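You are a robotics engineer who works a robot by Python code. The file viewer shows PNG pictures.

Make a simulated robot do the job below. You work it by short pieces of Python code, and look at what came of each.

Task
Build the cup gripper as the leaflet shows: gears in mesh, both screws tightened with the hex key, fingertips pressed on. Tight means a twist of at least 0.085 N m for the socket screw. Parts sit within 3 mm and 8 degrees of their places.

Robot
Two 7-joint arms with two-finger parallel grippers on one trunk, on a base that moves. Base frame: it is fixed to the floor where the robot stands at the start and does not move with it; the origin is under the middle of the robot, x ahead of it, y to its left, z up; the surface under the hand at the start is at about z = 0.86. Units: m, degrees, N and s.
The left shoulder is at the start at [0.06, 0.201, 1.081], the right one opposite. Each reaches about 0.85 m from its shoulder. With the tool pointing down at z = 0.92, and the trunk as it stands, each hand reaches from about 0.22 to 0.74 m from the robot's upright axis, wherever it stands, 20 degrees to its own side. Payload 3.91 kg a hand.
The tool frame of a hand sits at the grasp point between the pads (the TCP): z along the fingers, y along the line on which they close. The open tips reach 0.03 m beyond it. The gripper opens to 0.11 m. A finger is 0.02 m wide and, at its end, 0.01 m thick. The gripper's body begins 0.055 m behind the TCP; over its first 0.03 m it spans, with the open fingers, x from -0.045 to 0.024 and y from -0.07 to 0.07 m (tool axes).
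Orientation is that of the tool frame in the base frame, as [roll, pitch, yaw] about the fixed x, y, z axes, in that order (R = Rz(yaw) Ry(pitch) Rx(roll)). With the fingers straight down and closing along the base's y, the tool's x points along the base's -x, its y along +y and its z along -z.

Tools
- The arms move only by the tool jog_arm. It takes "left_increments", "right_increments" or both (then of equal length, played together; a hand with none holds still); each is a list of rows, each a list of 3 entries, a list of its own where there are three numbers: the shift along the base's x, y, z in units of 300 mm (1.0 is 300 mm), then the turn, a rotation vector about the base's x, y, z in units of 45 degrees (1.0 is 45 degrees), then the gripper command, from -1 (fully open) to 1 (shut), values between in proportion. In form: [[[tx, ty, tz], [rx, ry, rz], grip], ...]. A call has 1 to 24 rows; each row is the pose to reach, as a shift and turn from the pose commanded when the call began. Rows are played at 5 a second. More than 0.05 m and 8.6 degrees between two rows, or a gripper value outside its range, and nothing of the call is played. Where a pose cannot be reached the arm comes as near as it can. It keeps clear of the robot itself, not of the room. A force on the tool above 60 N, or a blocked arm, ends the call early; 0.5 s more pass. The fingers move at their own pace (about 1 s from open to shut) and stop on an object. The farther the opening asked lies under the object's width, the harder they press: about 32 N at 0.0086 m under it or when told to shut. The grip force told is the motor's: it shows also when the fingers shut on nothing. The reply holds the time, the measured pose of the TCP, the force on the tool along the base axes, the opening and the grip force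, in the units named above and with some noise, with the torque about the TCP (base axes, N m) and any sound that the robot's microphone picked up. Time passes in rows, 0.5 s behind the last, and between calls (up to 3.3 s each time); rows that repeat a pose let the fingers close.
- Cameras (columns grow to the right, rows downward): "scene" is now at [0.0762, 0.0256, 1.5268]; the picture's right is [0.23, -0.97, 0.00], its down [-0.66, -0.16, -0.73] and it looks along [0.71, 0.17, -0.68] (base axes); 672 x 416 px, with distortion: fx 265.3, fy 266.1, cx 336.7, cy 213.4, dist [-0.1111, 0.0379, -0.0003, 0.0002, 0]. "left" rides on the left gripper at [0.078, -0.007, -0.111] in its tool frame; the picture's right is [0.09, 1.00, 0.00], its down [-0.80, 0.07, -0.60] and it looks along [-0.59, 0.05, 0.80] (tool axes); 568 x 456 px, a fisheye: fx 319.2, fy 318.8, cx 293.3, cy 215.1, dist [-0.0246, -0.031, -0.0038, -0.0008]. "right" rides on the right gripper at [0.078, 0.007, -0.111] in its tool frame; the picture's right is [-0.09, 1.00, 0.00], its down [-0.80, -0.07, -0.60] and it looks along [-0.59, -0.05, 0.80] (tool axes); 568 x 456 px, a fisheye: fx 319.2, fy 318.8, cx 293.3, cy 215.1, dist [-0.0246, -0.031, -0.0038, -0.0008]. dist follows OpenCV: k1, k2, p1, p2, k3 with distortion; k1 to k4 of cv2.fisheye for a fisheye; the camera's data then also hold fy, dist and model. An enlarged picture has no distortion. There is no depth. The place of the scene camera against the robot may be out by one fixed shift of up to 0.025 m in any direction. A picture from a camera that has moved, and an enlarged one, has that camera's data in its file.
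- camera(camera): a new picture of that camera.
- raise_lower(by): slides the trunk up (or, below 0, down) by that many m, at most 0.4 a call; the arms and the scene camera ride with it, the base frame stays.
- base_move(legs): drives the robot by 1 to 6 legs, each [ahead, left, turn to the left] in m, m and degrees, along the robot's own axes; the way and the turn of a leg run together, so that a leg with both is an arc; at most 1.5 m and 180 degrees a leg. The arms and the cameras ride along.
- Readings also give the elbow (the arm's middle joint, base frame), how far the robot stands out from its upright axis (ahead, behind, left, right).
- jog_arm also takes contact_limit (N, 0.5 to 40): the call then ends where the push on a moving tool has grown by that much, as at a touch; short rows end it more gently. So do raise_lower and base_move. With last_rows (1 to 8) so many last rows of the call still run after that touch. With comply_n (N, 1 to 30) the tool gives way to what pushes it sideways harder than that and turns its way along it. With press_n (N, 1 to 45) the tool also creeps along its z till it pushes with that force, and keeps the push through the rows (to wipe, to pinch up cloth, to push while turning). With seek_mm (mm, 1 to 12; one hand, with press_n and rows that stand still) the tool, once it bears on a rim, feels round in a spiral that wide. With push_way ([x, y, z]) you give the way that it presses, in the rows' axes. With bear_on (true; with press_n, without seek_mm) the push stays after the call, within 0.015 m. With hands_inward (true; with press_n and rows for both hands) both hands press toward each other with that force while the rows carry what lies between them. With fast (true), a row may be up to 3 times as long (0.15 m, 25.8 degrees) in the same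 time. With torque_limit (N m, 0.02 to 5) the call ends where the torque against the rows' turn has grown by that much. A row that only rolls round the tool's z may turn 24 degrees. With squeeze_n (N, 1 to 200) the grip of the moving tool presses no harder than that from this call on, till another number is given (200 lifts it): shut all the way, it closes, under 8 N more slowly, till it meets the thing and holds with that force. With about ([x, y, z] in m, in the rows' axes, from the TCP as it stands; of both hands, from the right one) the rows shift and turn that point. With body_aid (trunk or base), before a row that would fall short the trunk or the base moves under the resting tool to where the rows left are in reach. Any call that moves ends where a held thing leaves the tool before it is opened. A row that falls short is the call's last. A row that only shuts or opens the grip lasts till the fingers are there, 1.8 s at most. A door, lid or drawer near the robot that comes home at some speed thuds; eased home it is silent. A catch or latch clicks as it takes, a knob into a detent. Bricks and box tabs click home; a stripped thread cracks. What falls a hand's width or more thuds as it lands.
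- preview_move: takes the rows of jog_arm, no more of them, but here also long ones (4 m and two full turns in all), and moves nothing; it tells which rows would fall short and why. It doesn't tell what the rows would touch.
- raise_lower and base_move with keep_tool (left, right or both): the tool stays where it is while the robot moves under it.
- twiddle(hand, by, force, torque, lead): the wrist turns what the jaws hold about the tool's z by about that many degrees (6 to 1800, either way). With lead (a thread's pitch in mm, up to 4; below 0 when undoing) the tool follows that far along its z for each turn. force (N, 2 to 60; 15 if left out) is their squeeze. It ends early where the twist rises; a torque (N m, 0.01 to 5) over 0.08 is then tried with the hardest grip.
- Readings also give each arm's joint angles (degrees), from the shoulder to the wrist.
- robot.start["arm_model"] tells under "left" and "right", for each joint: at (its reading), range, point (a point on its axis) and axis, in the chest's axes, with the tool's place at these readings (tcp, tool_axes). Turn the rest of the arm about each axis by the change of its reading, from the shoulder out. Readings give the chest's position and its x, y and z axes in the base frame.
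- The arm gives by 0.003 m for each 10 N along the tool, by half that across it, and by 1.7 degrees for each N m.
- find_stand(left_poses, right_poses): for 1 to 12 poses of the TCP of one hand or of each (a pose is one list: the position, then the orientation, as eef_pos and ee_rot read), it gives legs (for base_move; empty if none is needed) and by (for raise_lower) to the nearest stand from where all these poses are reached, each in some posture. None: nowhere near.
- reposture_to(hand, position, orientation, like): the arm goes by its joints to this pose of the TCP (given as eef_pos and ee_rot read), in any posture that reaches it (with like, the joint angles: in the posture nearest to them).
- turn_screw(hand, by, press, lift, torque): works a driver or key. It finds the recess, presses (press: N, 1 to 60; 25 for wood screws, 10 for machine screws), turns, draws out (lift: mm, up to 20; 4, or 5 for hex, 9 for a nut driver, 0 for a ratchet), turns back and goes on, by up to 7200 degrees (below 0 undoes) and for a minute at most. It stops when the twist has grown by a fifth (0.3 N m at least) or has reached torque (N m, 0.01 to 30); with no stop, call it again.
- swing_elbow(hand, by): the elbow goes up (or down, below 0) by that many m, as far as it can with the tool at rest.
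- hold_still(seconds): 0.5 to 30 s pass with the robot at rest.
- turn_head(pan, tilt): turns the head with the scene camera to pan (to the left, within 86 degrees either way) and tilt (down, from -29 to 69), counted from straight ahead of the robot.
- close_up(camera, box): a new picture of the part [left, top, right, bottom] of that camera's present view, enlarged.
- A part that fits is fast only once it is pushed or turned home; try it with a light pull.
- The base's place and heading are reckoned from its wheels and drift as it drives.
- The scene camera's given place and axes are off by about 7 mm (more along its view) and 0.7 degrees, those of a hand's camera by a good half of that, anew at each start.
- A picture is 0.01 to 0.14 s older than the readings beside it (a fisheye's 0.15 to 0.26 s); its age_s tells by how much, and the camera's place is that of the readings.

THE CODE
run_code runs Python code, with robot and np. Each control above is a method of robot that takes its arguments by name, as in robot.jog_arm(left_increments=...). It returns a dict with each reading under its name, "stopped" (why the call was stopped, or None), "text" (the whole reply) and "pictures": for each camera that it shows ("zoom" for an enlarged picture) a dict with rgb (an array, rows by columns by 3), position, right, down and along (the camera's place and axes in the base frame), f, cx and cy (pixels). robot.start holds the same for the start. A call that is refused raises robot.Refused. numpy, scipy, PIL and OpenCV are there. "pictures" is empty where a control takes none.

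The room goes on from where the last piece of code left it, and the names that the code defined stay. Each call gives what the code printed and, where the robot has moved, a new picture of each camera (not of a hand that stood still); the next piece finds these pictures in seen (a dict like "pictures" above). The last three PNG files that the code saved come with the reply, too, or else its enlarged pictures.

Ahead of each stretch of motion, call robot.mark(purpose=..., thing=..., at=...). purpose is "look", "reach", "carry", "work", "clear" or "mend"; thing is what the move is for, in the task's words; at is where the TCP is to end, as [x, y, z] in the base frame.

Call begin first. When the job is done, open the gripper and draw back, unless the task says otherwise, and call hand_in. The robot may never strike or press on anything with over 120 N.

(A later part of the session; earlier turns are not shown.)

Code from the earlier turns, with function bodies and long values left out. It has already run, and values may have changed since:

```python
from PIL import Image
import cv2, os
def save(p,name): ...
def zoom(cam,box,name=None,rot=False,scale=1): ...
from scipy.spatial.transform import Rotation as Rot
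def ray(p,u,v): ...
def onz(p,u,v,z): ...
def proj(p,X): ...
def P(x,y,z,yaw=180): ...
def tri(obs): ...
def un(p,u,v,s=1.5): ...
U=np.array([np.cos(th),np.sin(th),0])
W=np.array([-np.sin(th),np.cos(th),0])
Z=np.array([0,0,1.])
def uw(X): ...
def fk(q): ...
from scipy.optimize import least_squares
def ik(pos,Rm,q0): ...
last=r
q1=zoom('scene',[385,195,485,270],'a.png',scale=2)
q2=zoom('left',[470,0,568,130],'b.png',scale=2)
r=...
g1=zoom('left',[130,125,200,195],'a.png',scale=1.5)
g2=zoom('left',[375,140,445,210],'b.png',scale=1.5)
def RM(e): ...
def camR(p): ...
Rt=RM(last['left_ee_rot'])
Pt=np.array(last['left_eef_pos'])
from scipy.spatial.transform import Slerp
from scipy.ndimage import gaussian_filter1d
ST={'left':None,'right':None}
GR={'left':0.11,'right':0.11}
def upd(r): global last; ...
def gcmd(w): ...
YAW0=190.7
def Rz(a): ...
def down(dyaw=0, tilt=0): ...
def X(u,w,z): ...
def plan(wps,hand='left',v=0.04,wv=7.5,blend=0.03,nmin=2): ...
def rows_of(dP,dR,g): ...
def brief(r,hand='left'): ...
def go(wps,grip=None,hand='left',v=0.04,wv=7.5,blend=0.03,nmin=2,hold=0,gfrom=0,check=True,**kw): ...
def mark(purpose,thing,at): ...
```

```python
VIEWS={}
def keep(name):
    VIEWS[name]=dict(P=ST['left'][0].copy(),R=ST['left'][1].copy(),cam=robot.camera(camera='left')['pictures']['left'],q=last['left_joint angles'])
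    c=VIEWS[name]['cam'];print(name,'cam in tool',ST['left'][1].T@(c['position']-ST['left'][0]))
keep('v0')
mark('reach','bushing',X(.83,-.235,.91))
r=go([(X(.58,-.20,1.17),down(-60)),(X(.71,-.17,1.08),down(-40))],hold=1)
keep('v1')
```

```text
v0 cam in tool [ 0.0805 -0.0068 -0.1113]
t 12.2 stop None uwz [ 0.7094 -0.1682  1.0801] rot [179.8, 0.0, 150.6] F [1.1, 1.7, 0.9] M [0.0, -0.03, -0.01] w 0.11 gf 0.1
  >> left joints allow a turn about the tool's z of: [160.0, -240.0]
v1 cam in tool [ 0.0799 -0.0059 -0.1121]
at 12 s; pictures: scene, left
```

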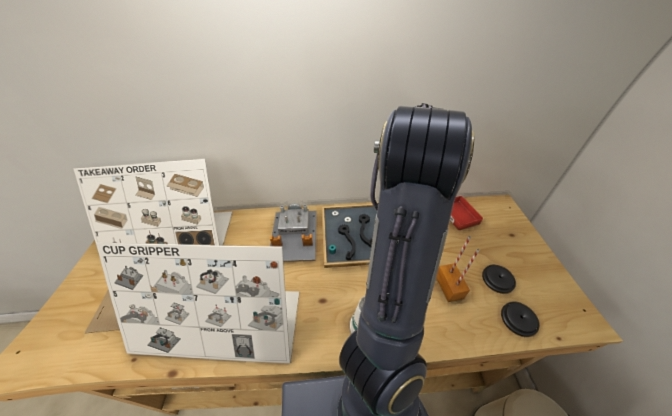

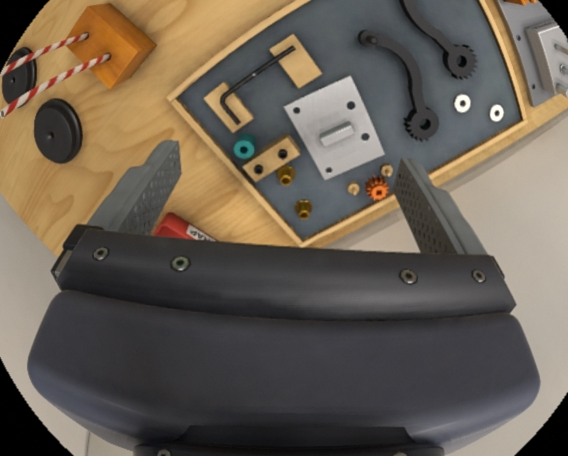

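```python
import time
t0=time.time()
def tiles(name,boxes):
    V=VIEWS[name];V.setdefault('tiles',[])
    for b in boxes: V['tiles'].append(zoom('left',b))
def grid(x0,y0,x1,y1,s):
    nx=max(1,int(np.ceil((x1-x0)/s)));ny=max(1,int(np.ceil((y1-y0)/s)))
    xs=np.linspace(x0,x1,nx+1);ys=np.linspace(y0,y1,ny+1)
    return [[max(0,xs[i]-3),max(0,ys[j]-3),min(568,xs[i+1]+3),min(456,ys[j+1]+3)] for i in range(nx) for j in range(ny)]
tiles('v1',grid(190,20,520,250,85))
print(time.time()-t0,[t['f'] for t in VIEWS['v1']['tiles']])
CAL=dict(t=np.zeros(3),r=np.zeros(3))
def campose(name,cal=None):
    cal=cal or CAL;c=VIEWS[name]['cam'];Rc=camR(c)
    return np.array(c['position'])+Rc@cal['t'],Rc@Rot.from_rotvec(cal['r']).as_matrix()
def sample(name,pts):
    o,Rc=campose(name);c=(pts-o)@Rc;n=c[...,:2]/np.maximum(c[...,2:],1e-6)
    out=np.zeros(pts.shape[:2]+(3,),np.uint8)
    p=VIEWS[name]['cam'];r_=np.hypot(n[...,0],n[...,1]);th_=np.arctan(r_);k=p['dist'];td=th_*(1+k[0]*th_**2+k[1]*th_**4+k[2]*th_**6+k[3]*th_**8)/np.maximum(r_,1e-9)
    out=cv2.remap(p['rgb'],(n[...,0]*td*p['f']+p['cx']).astype('f4'),(n[...,1]*td*p['fy']+p['cy']).astype('f4'),cv2.INTER_LINEAR)
    for t in sorted(VIEWS[name].get('tiles',[]),key=lambda t:t['f']):
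        mx=(n[...,0]*t['f']+t['cx']).astype('f4');my=(n[...,1]*t['f']+t['cy']).astype('f4');h,w_=t['rgb'].shape[:2]
        m=(mx>1)&(mx<w_-2)&(my>1)&(my<h-2)
        if m.any(): out[m]=cv2.remap(t['rgb'],mx,my,cv2.INTER_CUBIC)[m]
    return out
def ortho(name,u0,w0,z,hu,hw=None,px=None,size=800,gain=1.0,step=None):
    hw=hw or hu;px=px or 2*max(hu,hw)/size
    us=u0+hu-(np.arange(int(round(2*hu/px)))+.5)*px;ws=w0+hw-(np.arange(int(round(2*hw/px)))+.5)*px
    pts=us[:,None,None]*U+ws[None,:,None]*W+z*Z
    im=sample(name,pts)
    if gain!=1: im=(255*(im/255.)**(1/gain)).astype(np.uint8)
    return dict(im=np.ascontiguousarray(im),name=name,u1=u0+hu,w1=w0+hw,z=z,px=px)
def opt(O,x,y): return X(O['u1']-(y+.5)*O['px'],O['w1']-(x+.5)*O['px'],O['z'])
def oray(O,x,y):
    o,Rc=campose(O['name']);c=(opt(O,x,y)-o)@Rc;return (O['name'],c[:2]/c[2])
def opx(O,P3):
    o,_=campose(O['name']);P3=np.atleast_2d(P3);Q=o+(P3-o)*((O['z']-o[2])/(P3[:,2:]-o[2]))
    return np.stack([(O['w1']-Q@W)/O['px']-.5,(O['u1']-Q@U)/O['px']-.5],1)
def show(ims,fn):
    ims=[i['im'] if isinstance(i,dict) else i for i in ims];H=max(i.shape[0] for i in ims)
    Image.fromarray(np.concatenate([np.pad(i,((0,H-i.shape[0]),(0,0),(0,0))) for i in ims],1)).save(fn)
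O1=ortho('v1',.765,-.10,.88,.14,.19,size=1330,gain=1.3);show([O1],'a.png')
```

```text
16.242897748947144 [1444.7, 1818.8, 1932.1, 1556.1, 1914.7, 2011.6, 1301.3, 1636.2, 1783.1, 796.6, 1107.4, 1290.7]
at 12 s; pictures: a.png
```

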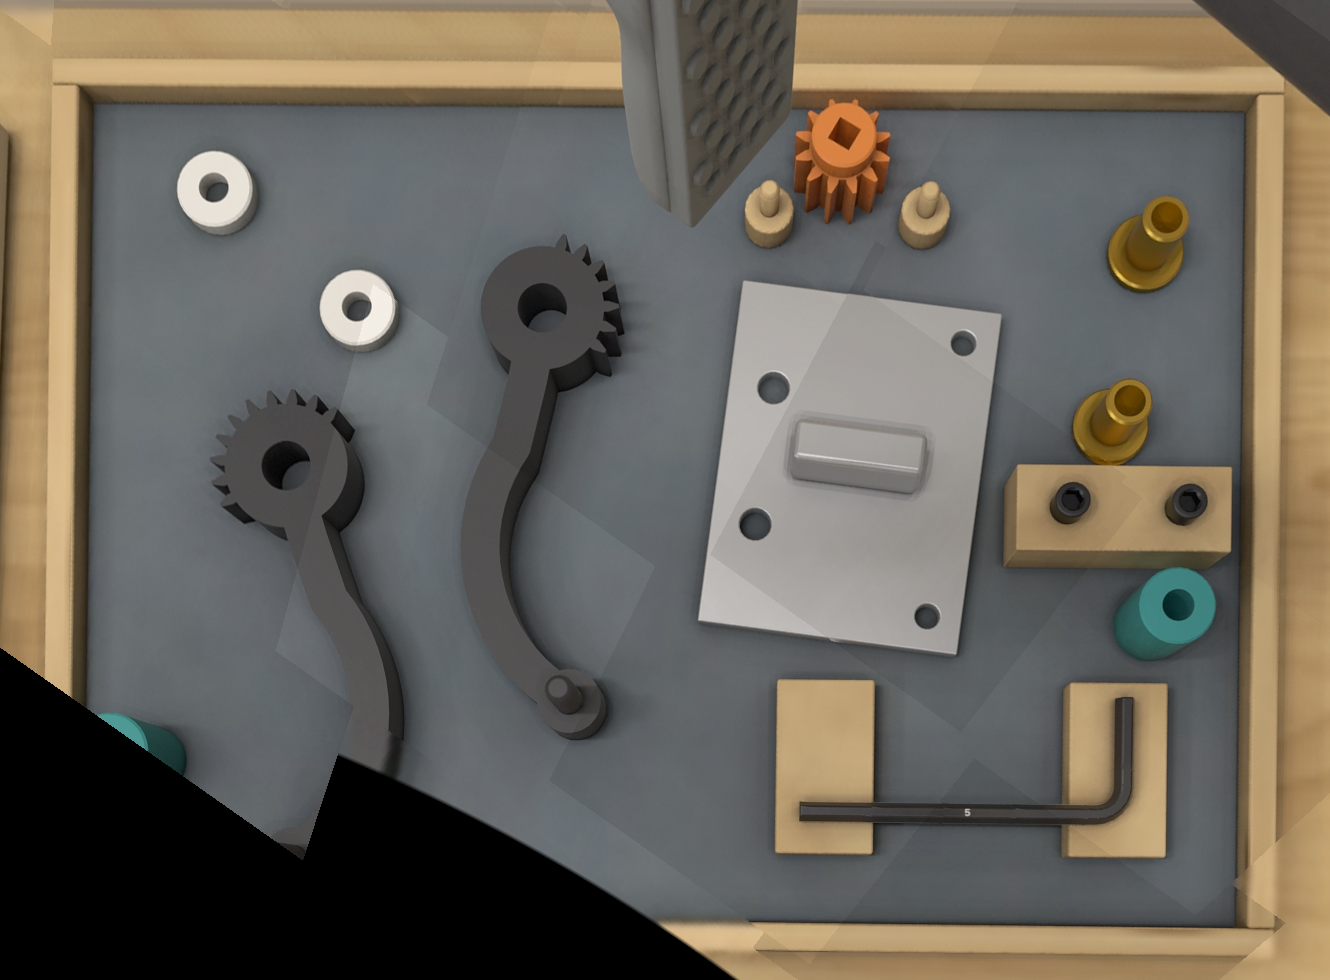

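```python
VIEWS['v0']['tiles']=[q2]
r=go([(X(.80,-.225,1.02),down(-10)),(X(.835,-.24,.965),down(0))],grip=0.034,hold=1)
keep('v2')
tiles('v2',grid(235,0,520,200,95))
O2=ortho('v2',.79,-.14,.88,.115,.15,size=1050,gain=1.3);show([O2],'a.png')
```

```text
t 14.3 stop None uwz [ 0.8356 -0.2383  0.9669] rot [179.9, -0.1, -169.2] F [-0.2, -0.4, -0.5] M [0.0, -0.01, 0.01] w 0.0339 gf 0.2
  >> left joints allow a turn about the tool's z of: [200.0, -170.0]
v2 cam in tool [ 0.0795 -0.0058 -0.1117]
at 14 s; pictures: scene, left, a.png
```

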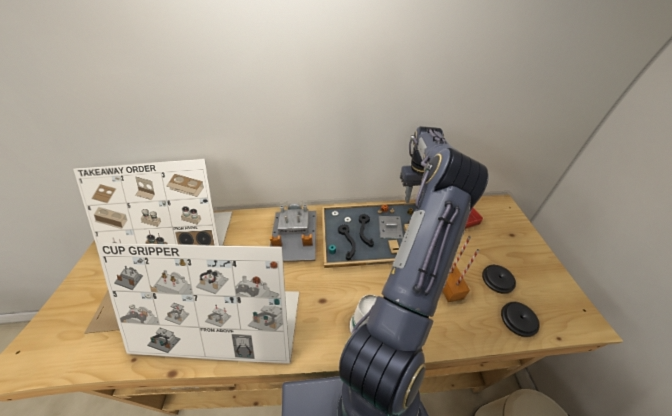

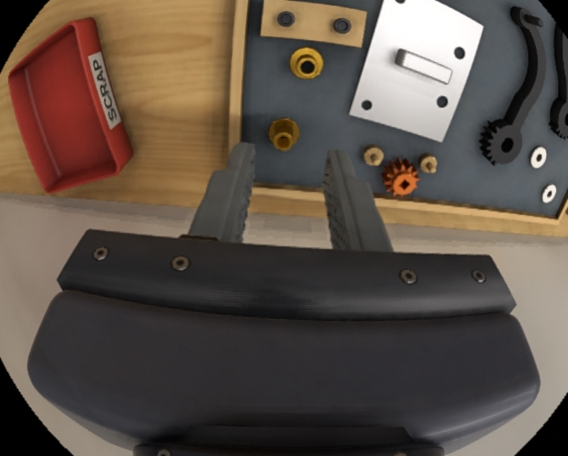

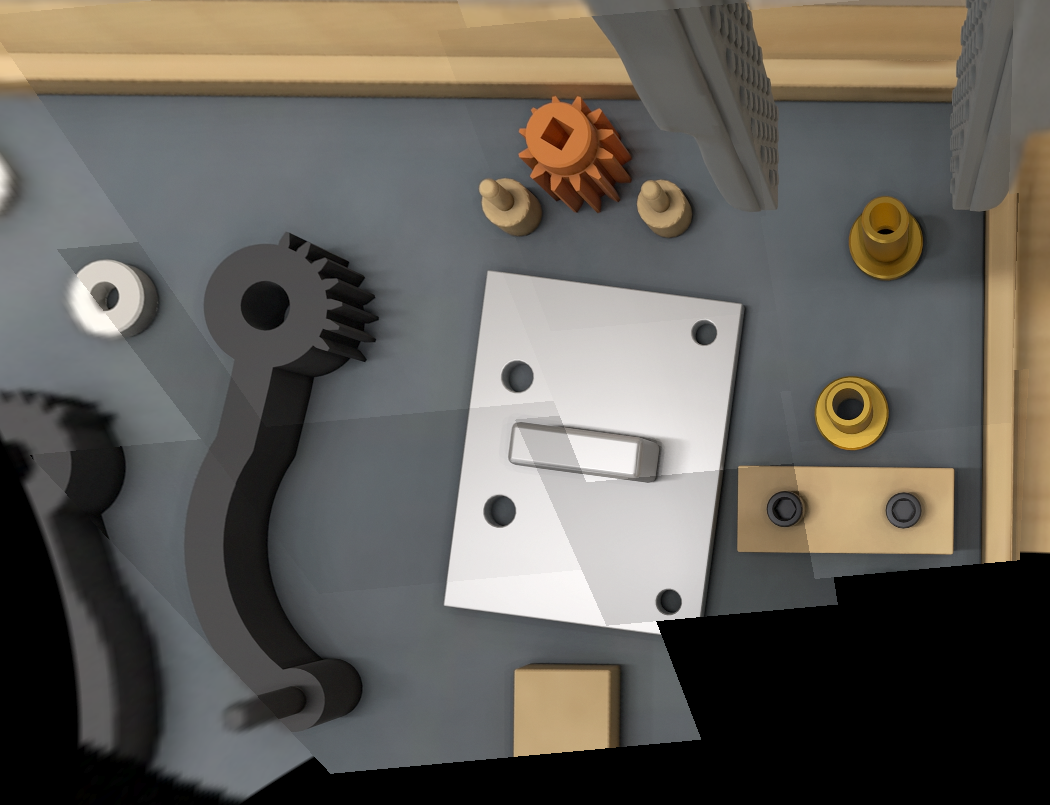

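```python
g3=zoom('left',[215,130,275,190]);g4=zoom('left',[305,138,365,198]);show([g3['rgb'],g4['rgb']],'a.png')
OBS={}
def add(n,*obs): OBS.setdefault(n,[]).extend(obs)
def zray(name,p,u,v): return (name,np.array([(u-p['cx'])/p['f'],(v-p['cy'])/p['f']]))
D={'h1':((773.5,387),(517,376),(658,760)),'h2':((755,523),(499.5,510.5),(598,733)),'h3':((963,342.5),(704,332),(589,892)),'h4':((927,616),(668,601),(477,848)),
'c1':((743,281),(487,271),(726,747)),'c2':((1001,314),(742,304),(586,915)),'c3':((698,620),(444,605),(577,680)),
'bA':((1166,217.5),(885.5,216.5),(577,1002)),'bB':((1129.5,401),(848.5,403.5),(514,972)),'s1':((1073,499),(786.5,509),(497,935)),'s2':((1190,501),(904,510),(455,996)),
'pin':((844,133),(556.5,133.5),(764,825)),'fL':((542,307),(265,305.5),(853,569)),'k1':((1017,464),(739,466),(527,909)),'k2':((1231,467),(954,468),None),'k3':((1231,552),(953,554),None),'kb':((777,680),(515,669),(514,734))}
for n,(a,b,c) in D.items():
    add(n,oray(O1,*a),oray(O2,*b))
    if c: add(n,zray('v0',q2,c[0]/2-.25,c[1]/2-.25))
def trio(obs,cal=None,full=False):
    A=np.zeros((3,3));b=np.zeros(3);L=[]
    for name,n in obs:
        o,Rc=campose(name,cal);d=Rc@np.r_[n,1];d/=np.linalg.norm(d);M=np.eye(3)-np.outer(d,d);wt=1/max(0.15,o[2]-.87)**2
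        A+=M*wt;b+=M@o*wt;L.append((o,M,wt))
    P3=np.linalg.solve(A,b)
    if full: return P3,np.concatenate([M@(P3-o)*np.sqrt(wt)*0.2 for o,M,wt in L])
    return P3
def ba():
    def f(x):
        cal=dict(t=x[:3]/1000,r=np.radians(x[3:6]))
        return np.r_[np.concatenate([trio(o,cal,True)[1] for o in OBS.values()])*1000/0.2,x[:3]/4,x[3:6]/0.4]
    s=least_squares(f,np.zeros(6));print(s.x,np.sqrt(np.mean(s.fun[:-6]**2))*0.2,np.sqrt(np.diag(np.linalg.inv(s.jac.T@s.jac))));return dict(t=s.x[:3]/1000,r=np.radians(s.x[3:6]))
cal=ba()
for n,o in OBS.items(): print(n,uw(trio(o)),uw(trio(o,cal)),np.abs(trio(o,None,True)[1]).max().round(4),np.abs(trio(o,cal,True)[1]).max().round(4))
print('cal in tool',VIEWS['v2']['R'].T@camR(VIEWS['v2']['cam'])@cal['t'])
```

```text
[ 0.7387  6.5972  2.693  -0.0588  0.6543  0.1768] 0.10664557183164401 [1.0256 2.4762 3.2562 0.1646 0.1286 0.056 ]
h1 [ 0.8001 -0.1307  0.8682] [ 0.8048 -0.1315  0.8782] 0.002 0.0001
h2 [ 0.7594 -0.1254  0.8685] [ 0.7654 -0.1261  0.8775] 0.002 0.0001
h3 [ 0.8133 -0.1871  0.8683] [ 0.8177 -0.1863  0.8783] 0.0025 0.0001
h4 [ 0.732  -0.1765  0.8696] [ 0.739  -0.176   0.8773] 0.0024 0.0002
c1 [ 0.832  -0.1214  0.8674] [ 0.8356 -0.1225  0.8781] 0.0018 0.0001
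c2 [ 0.8219 -0.1983  0.8678] [ 0.826  -0.1972  0.878 ] 0.0029 0.0002
c3 [ 0.7308 -0.109   0.8692] [ 0.7375 -0.11    0.8777] 0.0018 0.0002
bA [ 0.8417 -0.2417  0.8824] [ 0.8455 -0.2393  0.8915] 0.0035 0.0004
bB [ 0.789  -0.2313  0.8829] [ 0.7948 -0.2295  0.8908] 0.0033 0.0003
s1 [ 0.7595 -0.2145  0.8871] [ 0.766  -0.2132  0.8944] 0.0029 0.0001
s2 [ 0.759  -0.2467  0.888 ] [ 0.7657 -0.2449  0.8942] 0.0032 0.0003
pin [ 0.865  -0.1501  0.8833] [ 0.8669 -0.1506  0.8944] 0.0019 0.0003
fL [ 0.8182 -0.0638  0.8783] [ 0.8223 -0.0662  0.8883] 0.0013 0.0001
k1 [ 0.7718 -0.2002  0.8811] [ 0.7778 -0.1993  0.8894] 0.0027 0.0001
k2 [ 0.7714 -0.2626  0.8791] [ 0.7774 -0.2586  0.8891] 0.0003 0.0001
k3 [ 0.7467 -0.2622  0.8801] [ 0.7537 -0.2584  0.8891] 0.0003 0.0002
kb [ 0.7123 -0.1322  0.8729] [ 0.7195 -0.1327  0.8806] 0.0022 0.0001
cal in tool [-0.0068  0.0014 -0.0018]
at 14 s; pictures: a.png
```

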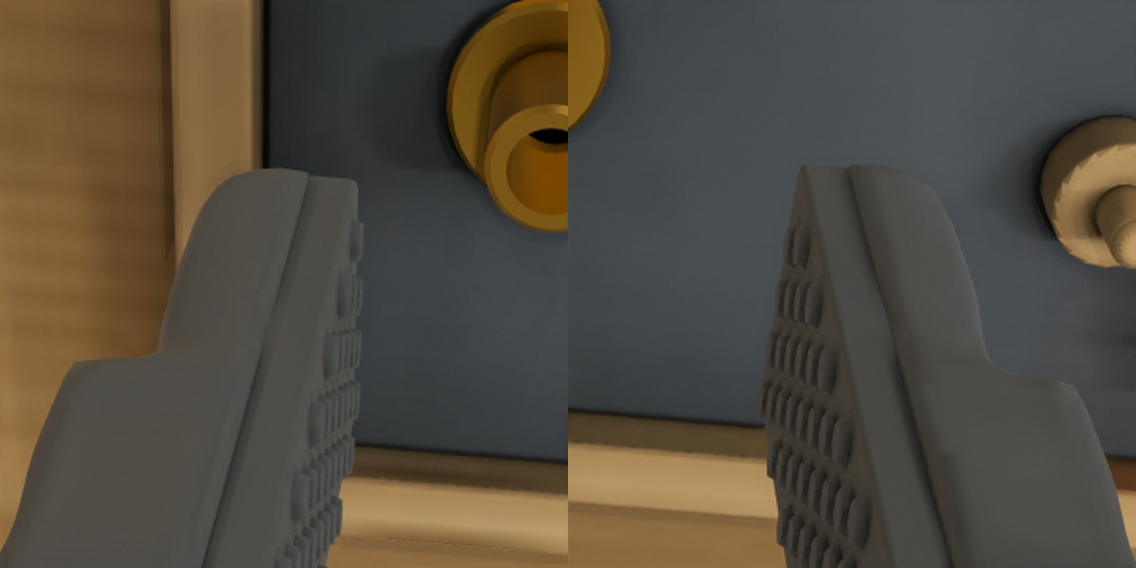

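```python
CAL=cal
def tray(name,p,u,v):
    # ray in the tool frame of the TCP reading
    V=VIEWS[name];o,Rc=campose(name);d=Rc@np.r_[zray(name,p,u,v)[1],1]
    return V['R'].T@(o-V['P']),V['R'].T@d/np.linalg.norm(d)
Rct=VIEWS['v2']['R'].T@campose('v2')[1];tct=VIEWS['v2']['R'].T@(campose('v2')[0]-VIEWS['v2']['P']);print(tct,Rct.T)
def tr(p,u,v,z):
    d=Rct@np.r_[zray('',p,u,v)[1],1];return tct+d*(z-tct[2])/d[2]
for z in (0.026,0.028,0.03):
    a=[tr(g1,603/1.5,260/1.5,z),tr(g2,303/1.5,271/1.5,z),tr(g3,357,179,z),tr(g4,803-568,166,z),tr(g1,656/1.5,600/1.5,z),tr(g2,191/1.5,612/1.5,z)]
    print(z,np.array(a)[:,:2].ravel(),'dw',(a[1][1]-a[0][1])-(a[3][1]-a[2][1]),0.11-0.0339)
for n in VIEWS: print(n,VIEWS[n]['R'].T@(campose(n)[0]-VIEWS[n]['P']), Rot.from_matrix(Rct.T@VIEWS[n]['R'].T@campose(n)[1]).as_rotvec(degrees=True))
```

```text
[ 0.0727 -0.0045 -0.1134] [[ 0.0939  0.9955 -0.0103]
 [-0.7991  0.0692 -0.5972]
 [-0.5938  0.0643  0.802 ]]
0.026 [ 0.0101 -0.0536  0.0101  0.0579  0.0101 -0.0155  0.0099  0.0199 -0.0089 -0.0534 -0.0094  0.058 ] dw 0.07618696907783044 0.0761
0.028 [ 0.0092 -0.0544  0.0092  0.0588  0.0092 -0.0157  0.009   0.0202 -0.01   -0.0541 -0.0105  0.0589] dw 0.07727969423340009 0.0761
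0.03 [ 0.0083 -0.0551  0.0083  0.0597  0.0083 -0.0158  0.0081  0.0206 -0.0112 -0.0548 -0.0117  0.0598] dw 0.07837241938896974 0.0761
v0 [ 0.0737 -0.0054 -0.1131] [0.1508 0.1412 0.1301]
v1 [ 0.0731 -0.0045 -0.1139] [ 0.0544 -0.0338  0.248 ]
v2 [ 0.0727 -0.0045 -0.1134] [0. 0. 0.]
at 14 s; pictures: none, as the robot has not moved
```

```python
gc=Rct.T@(np.array([0.0005,0.0022,0.026])-tct)   # tip-plane centre in camera axes
def curpose():
    c=robot.camera(camera='left')['pictures']['left'];Rc=camR(c)
    o=np.array(c['position'])+Rc@CAL['t'];Rc=Rc@Rot.from_rotvec(CAL['r']).as_matrix()
    return o+Rc@gc,Rc@Rct.T
def vtip(name):
    o,Rc=campose(name);return o+Rc@gc,Rc@Rct.T
from scipy.ndimage import map_coordinates,gaussian_filter
def circ(O,x,y,r,band=5,arc=(0,360),sign=0,fixr=False,draw=True):
    im=gaussian_filter(O.setdefault('raw',O['im'].copy()).astype(float),(1,1,0))
    for it in range(3):
        a=np.radians(np.linspace(arc[0],arc[1],120));rr=r+np.arange(-band,band+.01,.25)
        xs=x+np.cos(a)[:,None]*rr;ys=y-np.sin(a)[:,None]*rr
        v=np.stack([map_coordinates(im[...,k],[ys,xs],order=1) for k in range(3)],-1)
        g=np.gradient(v,axis=1);g=np.linalg.norm(g,axis=-1) if sign==0 else sign*g.sum(-1)
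        k=g.argmax(1);wt=np.clip(g.max(1)/np.median(g.max(1)),0,1);ex=xs[np.arange(120),k];ey=ys[np.arange(120),k]
        s=least_squares(lambda q:(np.hypot(ex-q[0],ey-q[1])-(r if fixr else q[2]))*wt,[x,y,r],loss='cauchy',f_scale=0.6)
        x,y,r=s.x;band=max(2.5,band*.6)
    if draw:
        for aa in np.radians(np.arange(0,360,12)): cv2.circle(O['im'],(int(round((x+r*np.cos(aa))*16)),int(round((y+r*np.sin(aa))*16))),12,(255,0,0),-1,cv2.LINE_AA,4)
    return x,y,r
def cfit(name,P3,r,hu=None,band=0.0006,size=300,gain=1.3,O=None,**kw):
    q=uw(P3);O=O or ortho(name,q[0],q[1],q[2],hu or max(0.012,r*1.6),size=size,gain=gain)
    x,y=opx(O,P3)[0];x,y,rr=circ(O,x,y,r/O['px'],band/O['px'],**kw)
    return dict(O=O,P=opt(O,x,y),r=rr*O['px'],obs=oray(O,x,y))
ims=[]
for n in ('bA','bB'):
    P3=trio(OBS[n]);fs=[cfit(v,P3,.0042) for v in('v1','v2')];ims+=[f['O'] for f in fs]
    OBS[n]=[f['obs'] for f in fs];P3=trio(OBS[n]);print(n,uw(P3),[f['r'] for f in fs],cfit('v2',P3,.006)['r'])
show(ims,'a.png')
print(uw(vtip('v2')[0]),uw(ST['left'][0]),Rot.from_matrix(vtip('v2')[1]).as_euler('xyz',degrees=True))
```

```text
bA [ 0.8445 -0.2392  0.8932] [np.float64(0.004349699633153092), np.float64(0.004339628684062627)] 0.006368098490375134
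bB [ 0.7945 -0.2294  0.8921] [np.float64(0.004359898910104146), np.float64(0.0043379837868234355)] 0.0058320058797978035
[ 0.835  -0.236   0.9409] [ 0.8356 -0.2383  0.9669] [ 179.9   -0.1 -169.2]
at 14 s; pictures: a.png
```

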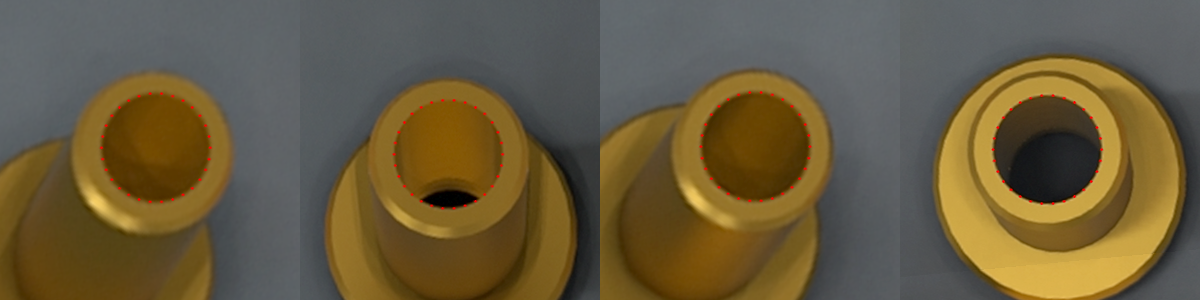

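```python
def tcp_for(wps):
    T,Rc=curpose();P0,R0=ST['left'];off=Rc.T@(T-P0);out=[];Rl=Rc
    for w_ in wps:
        p,R=w_ if isinstance(w_,tuple) else (w_,Rl)
        Rl=R;out.append((np.array(p)-R@off,R@Rc.T@R0))
    return out
def tgo(wps,**kw):
    r=go(tcp_for(wps),**kw)
    if kw.get('check')!='only':
        T,Rc=curpose();print('   tip',uw(T),'err mm',(uw(T)-uw(wps[-1][0] if isinstance(wps[-1],tuple) else wps[-1]))*1000,'rpy',Rot.from_matrix(Rc).as_euler('xyz',degrees=True).round(2))
    return r
def look(name,P3,half=0.02):
    # store a view with an enlarged tile around the point(s) P3
    if name not in VIEWS or VIEWS[name].get('t')!=last['t']:
        VIEWS[name]=dict(P=ST['left'][0].copy(),R=ST['left'][1].copy(),cam=robot.camera(camera='left')['pictures']['left'],q=last['left_joint angles'],t=last['t'],tiles=[])
    o,Rc=campose(name);p=VIEWS[name]['cam']
    for Pq in np.atleast_2d(P3):
        c=(Pq-o)@Rc;d=np.linalg.norm(c);px=proj(p,np.array(p['position'])+camR(p)@c)[0];h=max(half/d*319,22)
        b=[max(0,px[0]-h),max(0,px[1]-h),min(568,px[0]+h),min(456,px[1]+h)]
        if b[2]-b[0]>10 and b[3]-b[1]>10: VIEWS[name]['tiles'].append(zoom('left',b))
    return VIEWS[name]['tiles'][-1]
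def rot180(p): return np.ascontiguousarray(p['rgb'][::-1,::-1])
bA=X(.845,-.2392,.8925);bB=X(.7945,-.2294,.8922)
r=tgo([(bA+Z*.015,down(0)),bA-Z*.0105],grip=0.022,v=0.02,blend=0.01,hold=1)
t=look('g1',bA,0.022);show([rot180(t)],'a.png')
f=cfit('g1',bA,.00435);print(uw(f['P']),f['r'],uw(vtip('g1')[0]))
```

```text
t 15.8 stop None uwz [ 0.8477 -0.2439  0.9061] rot [179.9, -0.1, -169.2] F [-0.2, 0.0, 0.1] M [0.0, -0.01, -0.01] w 0.0217 gf 0.0
  >> left joints allow a turn about the tool's z of: [200.0, -170.0]
   tip [ 0.8469 -0.24    0.8793] err mm [ 1.9002 -0.8464 -2.6584] rpy [ 179.82   -0.3  -169.23]
[ 0.8444 -0.2393  0.8925] 0.004511652933369823 [ 0.8469 -0.24    0.8793]
at 16 s; pictures: scene, left, a.png
```

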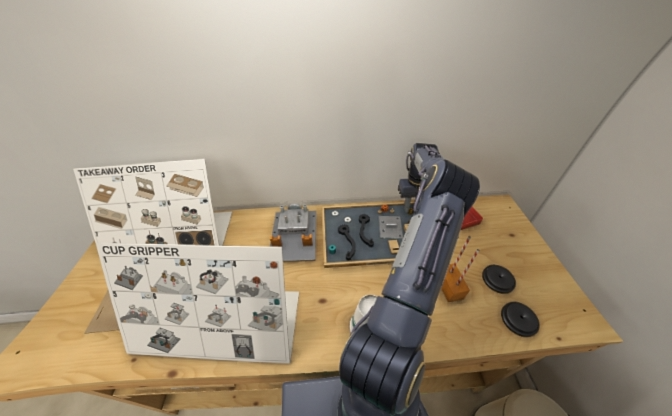

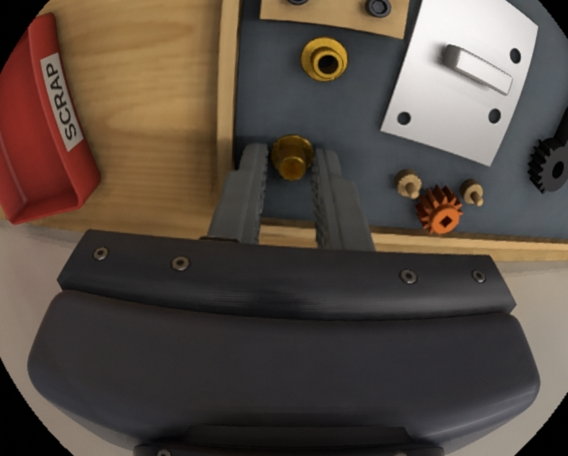

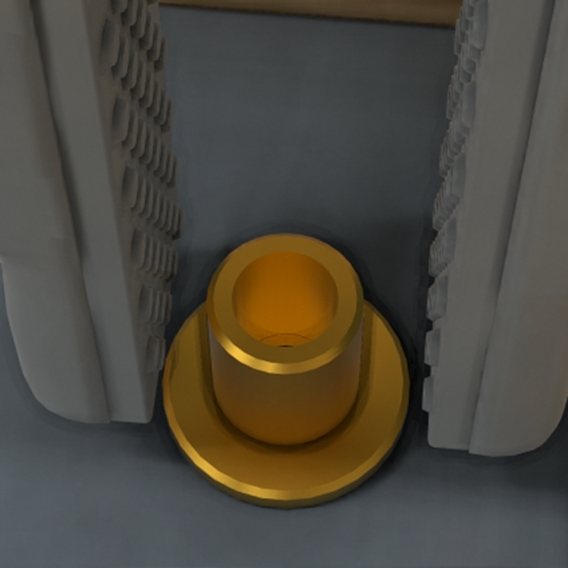

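```python
fs=[cfit(v,X(.8447,-.2392,.878),.0105,band=0.0012,arc=(200,340),size=400) for v in('v1','v2','g1')]
print([(uw(f['P']),f['r']) for f in fs]);
ft=cfit('g1',bA,.00435,size=400)
show([f['O'] for f in fs]+[ft['O']],'a.png')
look('g1',[bB,X(.8177,-.1863,.878),X(.8048,-.1315,.878),X(.8669,-.1506,.894)],0.018)
for n,rr in(('bB',.00435),('h3',.0037),('h1',.0045)):
    P3=trio(OBS[n]);fs=[cfit(v,P3,rr) for v in('v1','v2','g1')];OBS[n]=[f['obs'] for f in fs];P3,res=trio(OBS[n],None,True);print(n,uw(P3),[round(f['r']*1000,2) for f in fs],res*1000)
```

```text
[(array([ 0.8443, -0.2389,  0.878 ]), np.float64(0.01085867248864582)), (array([ 0.8444, -0.2391,  0.878 ]), np.float64(0.010833276087662125)), (array([ 0.8428, -0.2395,  0.878 ]), np.float64(0.010587641813424462))]
bB [ 0.7943 -0.2297  0.8917] [np.float64(4.34), np.float64(4.31), np.float64(4.22)] [-0.1303 -0.0814 -0.049  -0.2303 -0.3504 -0.0707  0.2245  0.2874  0.0731]
h3 [ 0.8175 -0.1862  0.8783] [np.float64(3.65), np.float64(3.73), np.float64(4.15)] [-0.0848 -0.0423 -0.0433 -0.1391 -0.0218 -0.0368  0.1384  0.0351  0.0463]
h1 [ 0.8045 -0.1313  0.8781] [np.float64(4.68), np.float64(4.76), np.float64(4.36)] [-0.1123 -0.0882 -0.0607 -0.1643  0.0164 -0.0069  0.1691  0.0291  0.033 ]
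at 16 s; pictures: a.png
```

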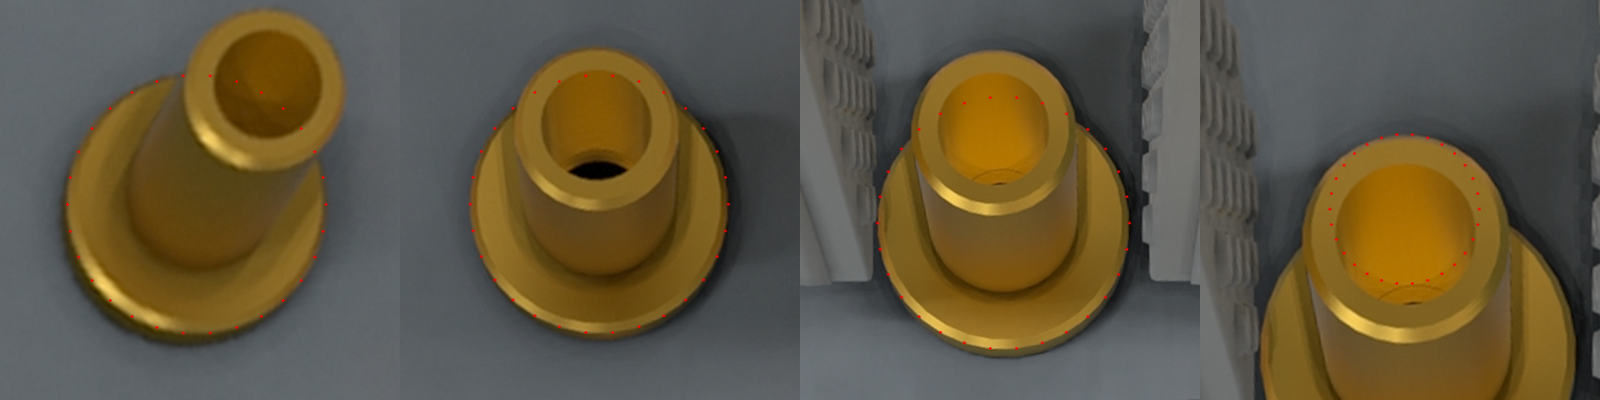

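```python
def grip(w,hand='left',n=1,**kw):
    r=upd(robot.jog_arm(**{hand+'_increments':rows_of(np.zeros((n,3)),np.zeros((n,3)),w)},**kw));GR[hand]=w;brief(r,hand);return r
r=grip(0.0)
t=look('g2',bA,0.022);show([rot180(t)],'a.png');print(uw(vtip('g2')[0]))
S3=robot.camera(camera='scene')['pictures']['scene']
print('leaf2 base',uw(onz(S3,231,212,.87)),uw(onz(S3,221,245,.87)),[uw(onz(S3,205,159,z)) for z in(1.05,1.1,1.13)])
print('leaf1 top',[uw(onz(S3,282,246,z)) for z in(1.08,1.1,1.13)],uw(onz(S3,290,363,.87)),uw(onz(S3,298,291,.87)))
s1=zoom('scene',[262,195,332,265],'b.png',scale=2)
```

```text
t 16.6 stop None uwz [ 0.8473 -0.2436  0.9064] rot [179.8, 0.3, -169.2] F [0.4, -0.5, -0.2] M [-0.02, -0.02, 0.02] w 0.012 gf 32.0
  >> left joints allow a turn about the tool's z of: [200.0, -170.0]
[ 0.8466 -0.2395  0.8815]
leaf2 base [0.8897 0.3896 0.87  ] [0.7409 0.3915 0.87  ] [array([0.9599, 0.4421, 1.05  ]), array([0.8798, 0.4019, 1.1   ]), array([0.8318, 0.3778, 1.13  ])]
leaf1 top [array([0.5564, 0.1526, 1.08  ]), array([0.5405, 0.1486, 1.1   ]), array([0.5165, 0.1425, 1.13  ])] [0.3822 0.1568 0.87  ] [0.5653 0.1417 0.87  ]
at 17 s; pictures: scene, left, a.png, b.png
```

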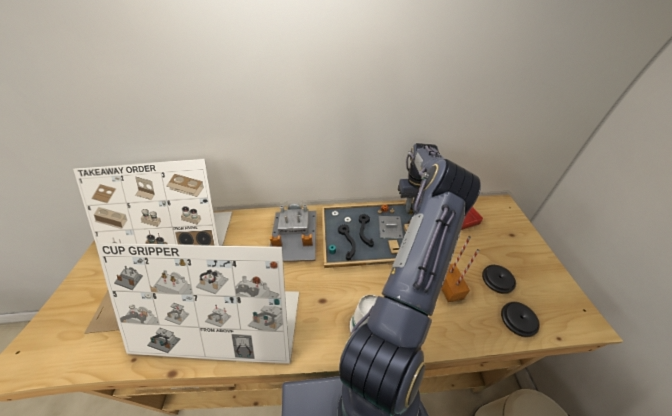

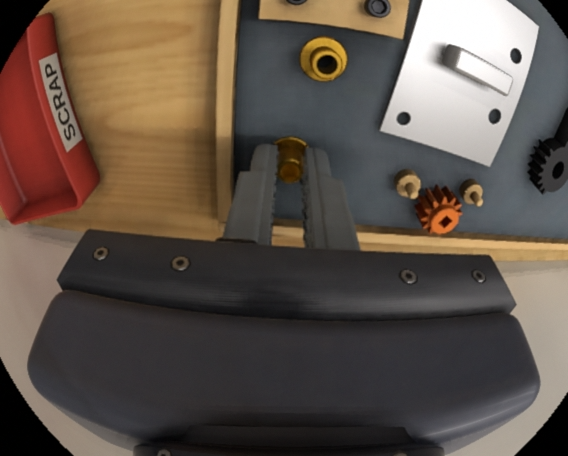

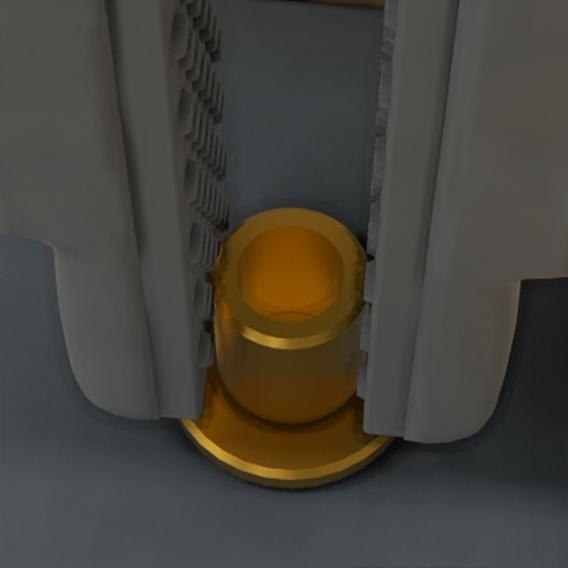

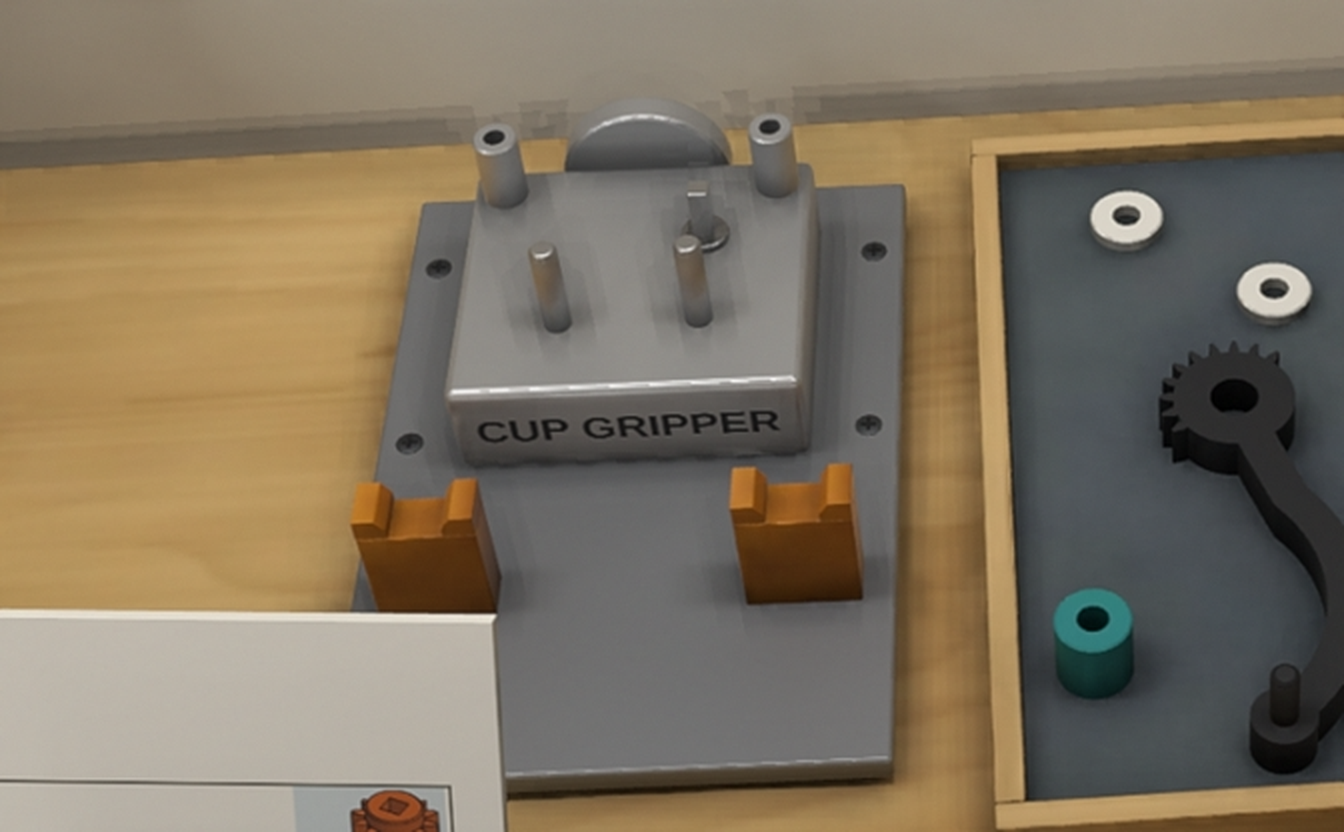

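```python
for n in('g1','g2'):
    o,Rc=campose(n);print(n,uw(o),Rot.from_matrix(Rc@Rct.T).as_euler('xyz',degrees=True),uw(VIEWS[n]['P']),Rot.from_matrix(VIEWS[n]['R']).as_euler('xyz',degrees=True))
look('g2',[bB,X(.8177,-.1863,.878),X(.8048,-.1315,.878),X(.8669,-.1506,.894)],0.018)
def circ(O,x,y,r,band=5,arc=(0,360),sign=0,fixr=False,draw=True,search=0):
    im=gaussian_filter(O.setdefault('raw',O['im'].copy()).astype(float),(1,1,0))
    a=np.radians(np.linspace(arc[0],arc[1],120))
    if search:
        gx=np.gradient(im,axis=1);gy=np.gradient(im,axis=0);d=np.arange(-search,search+.1,1.);best=(-1,)
        for r_ in ([r] if fixr else r*np.array([.94,.97,1,1.03,1.06])):
            xs=np.clip(np.round(x+d[None,:,None]+np.cos(a)*r_),0,im.shape[1]-1).astype(int);ys=np.clip(np.round(y+d[:,None,None]-np.sin(a)*r_),0,im.shape[0]-1).astype(int)
            g=gx[ys,xs]*np.cos(a)[:,None]-gy[ys,xs]*np.sin(a)[:,None]
            g=np.linalg.norm(g,axis=-1) if sign==0 else np.maximum(sign*g.sum(-1),0)
            sc=np.sqrt(g).mean(-1);i,j=np.unravel_index(sc.argmax(),sc.shape)
            if sc.max()>best[0]: best=(sc.max(),x+d[j],y+d[i],r_)
        _,x,y,r=best;band=3.5
    for it in range(3):
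        rr=r+np.arange(-band,band+.01,.25)
        xs=x+np.cos(a)[:,None]*rr;ys=y-np.sin(a)[:,None]*rr
        v=np.stack([map_coordinates(im[...,k],[ys,xs],order=1) for k in range(3)],-1)
        g=np.gradient(v,axis=1);g=np.linalg.norm(g,axis=-1) if sign==0 else sign*g.sum(-1)
        k=g.argmax(1);wt=np.clip(g.max(1)/max(np.median(g.max(1)),1e-6),0,1);ex=xs[np.arange(120),k];ey=ys[np.arange(120),k]
        s=least_squares(lambda q:(np.hypot(ex-q[0],ey-q[1])-(r if fixr else q[2]))*wt,[x,y,r],loss='cauchy',f_scale=0.6)
        x,y=s.x[:2];r=r if fixr else s.x[2];band=max(2.5,band*.6)
    if draw:
        for aa in np.radians(np.arange(0,360,12)): cv2.circle(O['im'],(int(round((x+r*np.cos(aa))*16)),int(round((y+r*np.sin(aa))*16))),14,(255,0,0),-1,cv2.LINE_AA,4)
    return x,y,r
def cfit(name,P3,r,hu=None,band=0.0004,size=240,gain=1.3,O=None,search=0.0025,**kw):
    q=uw(P3);O=O or ortho(name,q[0],q[1],q[2],hu or max(0.009,r*1.3+search),size=size,gain=gain)
    x,y=opx(O,P3)[0];x,y,rr=circ(O,x,y,r/O['px'],band/O['px'],search=int(search/O['px']),**kw)
    return dict(O=O,P=opt(O,x,y),r=rr*O['px'],obs=oray(O,x,y))
for n,rr in(('bB',.00435),('h3',.0037),('h1',.0047)):
    P3=trio(OBS[n]);fs=[cfit(v,P3,rr) for v in('g1','g2')];print(n,[(uw(f['P']),f['obs'][1]) for f in fs])
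```

```text
g1 [ 0.7754 -0.2473  1.0191] [ 179.8201   -0.3005 -169.2252] [ 0.8477 -0.2439  0.9061] [ 179.9   -0.1 -169.2]
g2 [ 0.7738 -0.2467  1.0206] [ 179.7757    0.2547 -169.37  ] [ 0.8473 -0.2436  0.9064] [ 179.8    0.3 -169.2]
bB [(array([ 0.7941, -0.2299,  0.8917]), array([ 0.1201, -0.5175])), (array([ 0.7942, -0.2293,  0.8917]), array([ 0.117 , -0.5166]))]
h3 [(array([ 0.8166, -0.1875,  0.8783]), array([ 0.378 , -0.3278])), (array([ 0.8172, -0.1863,  0.8783]), array([ 0.3765, -0.3274]))]
h1 [(array([ 0.8038, -0.1338,  0.8781]), array([ 0.785 , -0.3852])), (array([ 0.8043, -0.1316,  0.8781]), array([ 0.7857, -0.3847]))]
at 17 s; pictures: 111_zoom.png, 112_zoom.png, 113_zoom.png
```

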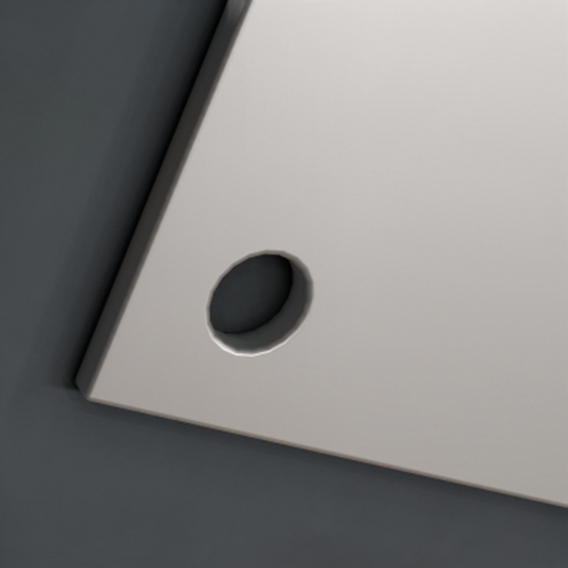

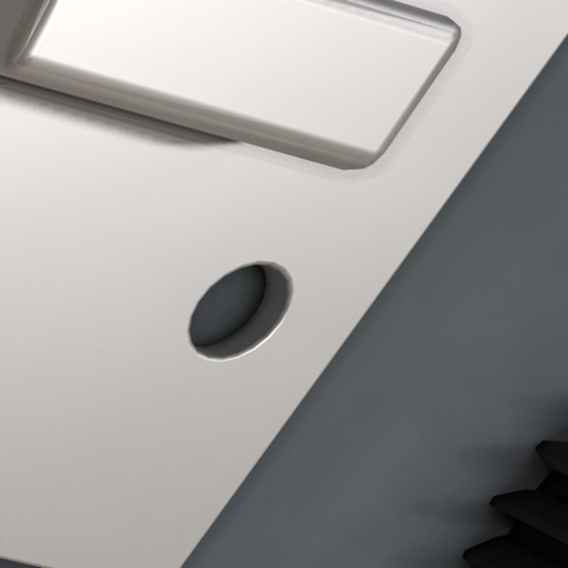

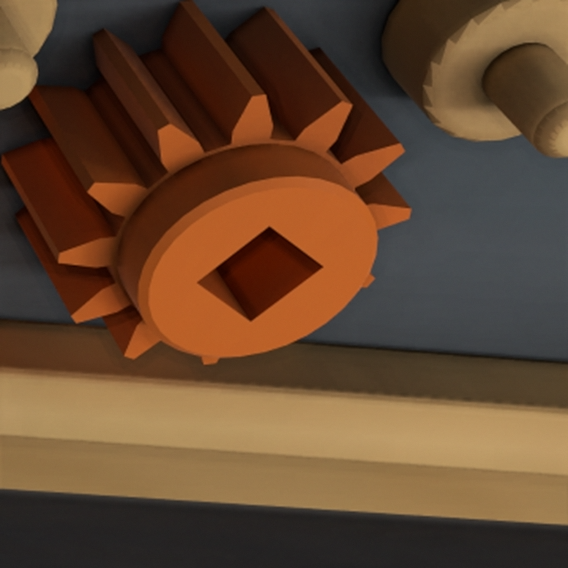

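```python
T0=curpose()[0]
mark('carry','bushing onto the left pin',X(.79,.187,.94))
r=tgo([T0+Z*.05,(X(.81,-.10,.985),down(0)),X(.795,.10,.99)],hold=3,blend=0.05)
look('f1',[X(.79,.187,.93),X(.79,.147,.93),X(.84,.207,.93),X(.84,.127,.93),X(.75,.10,.89),X(.72,.11,.9),X(.72,.22,.9),X(.77,.235,.88),X(.85,.09,.88)],0.028)
O=ortho('f1',.775,.165,.92,.115,.10,size=1000,gain=1.3);show([O],'a.png')
```

```text
t 20.1 stop None uwz [0.7931 0.1    1.0146] rot [-179.7, -0.1, -169.3] F [-0.6, 0.3, 0.0] M [-0.01, -0.01, -0.01] w 0.0115 gf 31.3
  >> left joints allow a turn about the tool's z of: [150.0, -220.0]
   tip [0.7943 0.101  0.991 ] err mm [-0.6794  0.975   0.9966] rpy [-179.78   -0.22 -169.34]
at 20 s; pictures: scene, left, a.png
```

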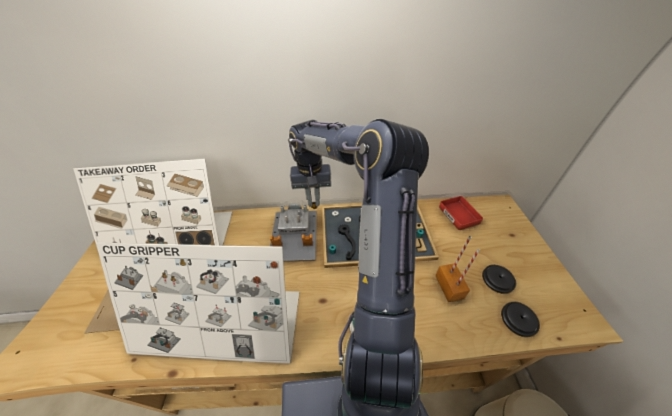

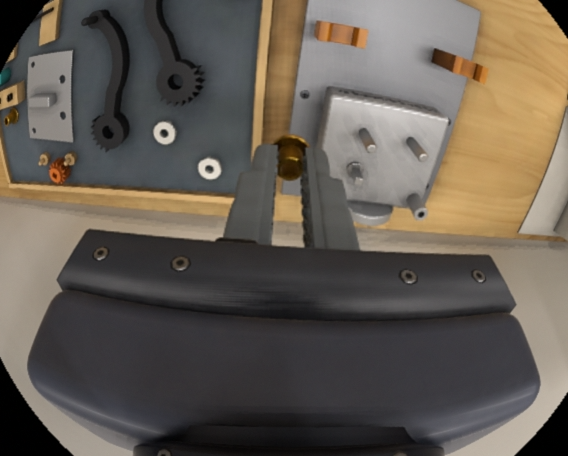

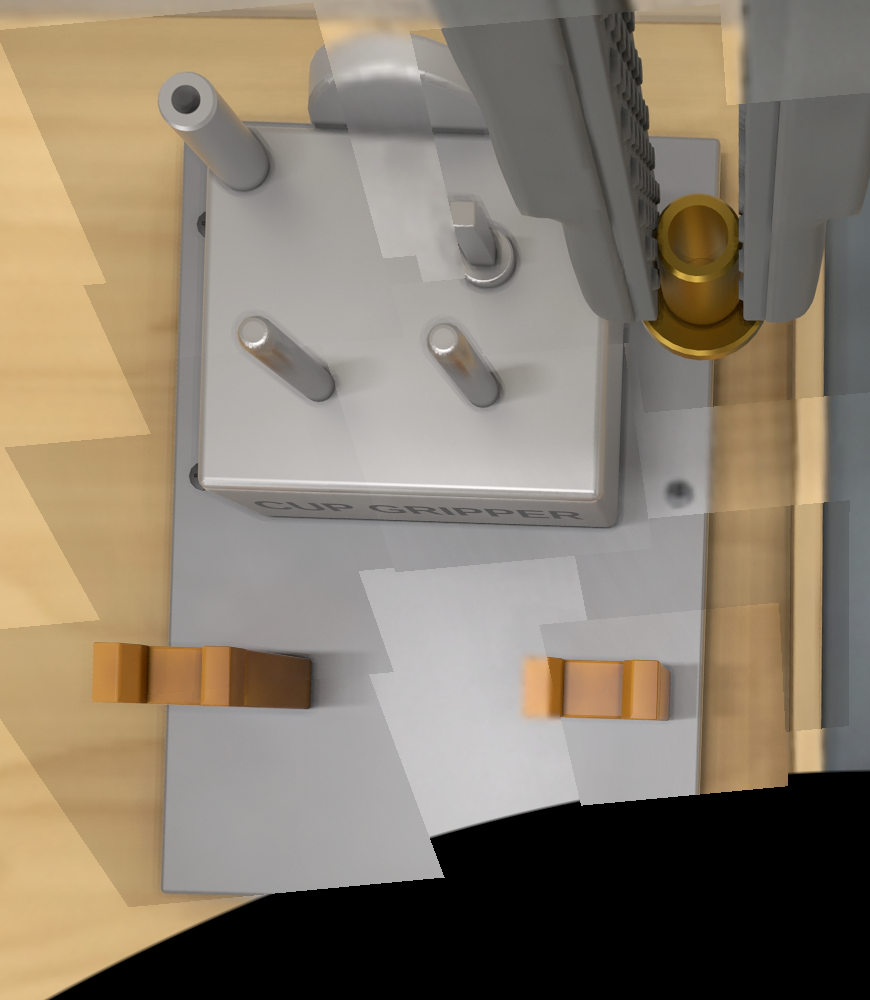

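```python
OF1=O
def held(name,Pw):
    T,Rt=vtip(name);return Rt.T@(Pw-T)
def rayz(obs,z):
    o,Rc=campose(obs[0]);d=Rc@np.r_[obs[1],1];return o+d*(z-o[2])/d[2]
T,Rt=vtip('f1');look('f1',T,0.018)
f=cfit('f1',T+Z*.010-U*.002,.00435);f2=cfit('f1',T-Z*.006-U*.002,.0102,arc=(215,325));f3=cfit('g2',X(.8447,-.2392,.8915),.00435);f4=cfit('g2',X(.8447,-.2392,.8765),.0102,arc=(215,325))
print(held('f1',f['P'])*1000,f['r'],held('f1',f2['P'])*1000,f2['r'],held('g2',f3['P'])*1000,f3['r'],uw(f3['P']))
show([f['O'],f2['O'],f3['O'],f4['O']],'a.png')
pinL=rayz(oray(OF1,253.5,331),.937);pinR=rayz(oray(OF1,442.5,338.5),.937);print(uw(pinL),uw(pinR))
hb=held('f1',f['P'])
r=tgo([X(.805,.18,.98),(pinL+Z*.014-down(0)@np.array([hb[0],hb[1],0]),down(0))],hold=3,v=0.025)
t=look('f2',[X(.805,.158,.925),X(.86,.215,.935),X(.86,.135,.935),X(.835,.155,.92),X(.73,.11,.9),X(.73,.22,.9),X(.775,.24,.88),X(.775,.11,.88),pinL],0.026)
O=ortho('f2',.795,.17,.92,.09,.10,size=1000,gain=1.3);show([O],'b.png')
```

```text
[ 2.0382 -0.271  -9.9913] 0.004295835505804993 [ 1.3762 -0.1393  6.0059] 0.010287830113541402 [ 0.8432 -0.1087 -9.9909] 0.004364241021227938 [ 0.8458 -0.2397  0.8915]
[0.8064 0.1976 0.937 ] [0.8048 0.1576 0.937 ]
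t 22.5 stop None uwz [0.8085 0.1916 0.9776] rot [179.9, 0.2, -169.3] F [0.1, -0.9, 0.2] M [0.01, -0.03, 0.0] w 0.0115 gf 31.8
  >> left joints allow a turn about the tool's z of: [140.0, -220.0]
   tip [0.8078 0.1957 0.9497] err mm [-0.6548 -2.1783 -1.2624] rpy [ 179.88    0.07 -169.41]
at 23 s; pictures: scene, left, a.png, b.png
```

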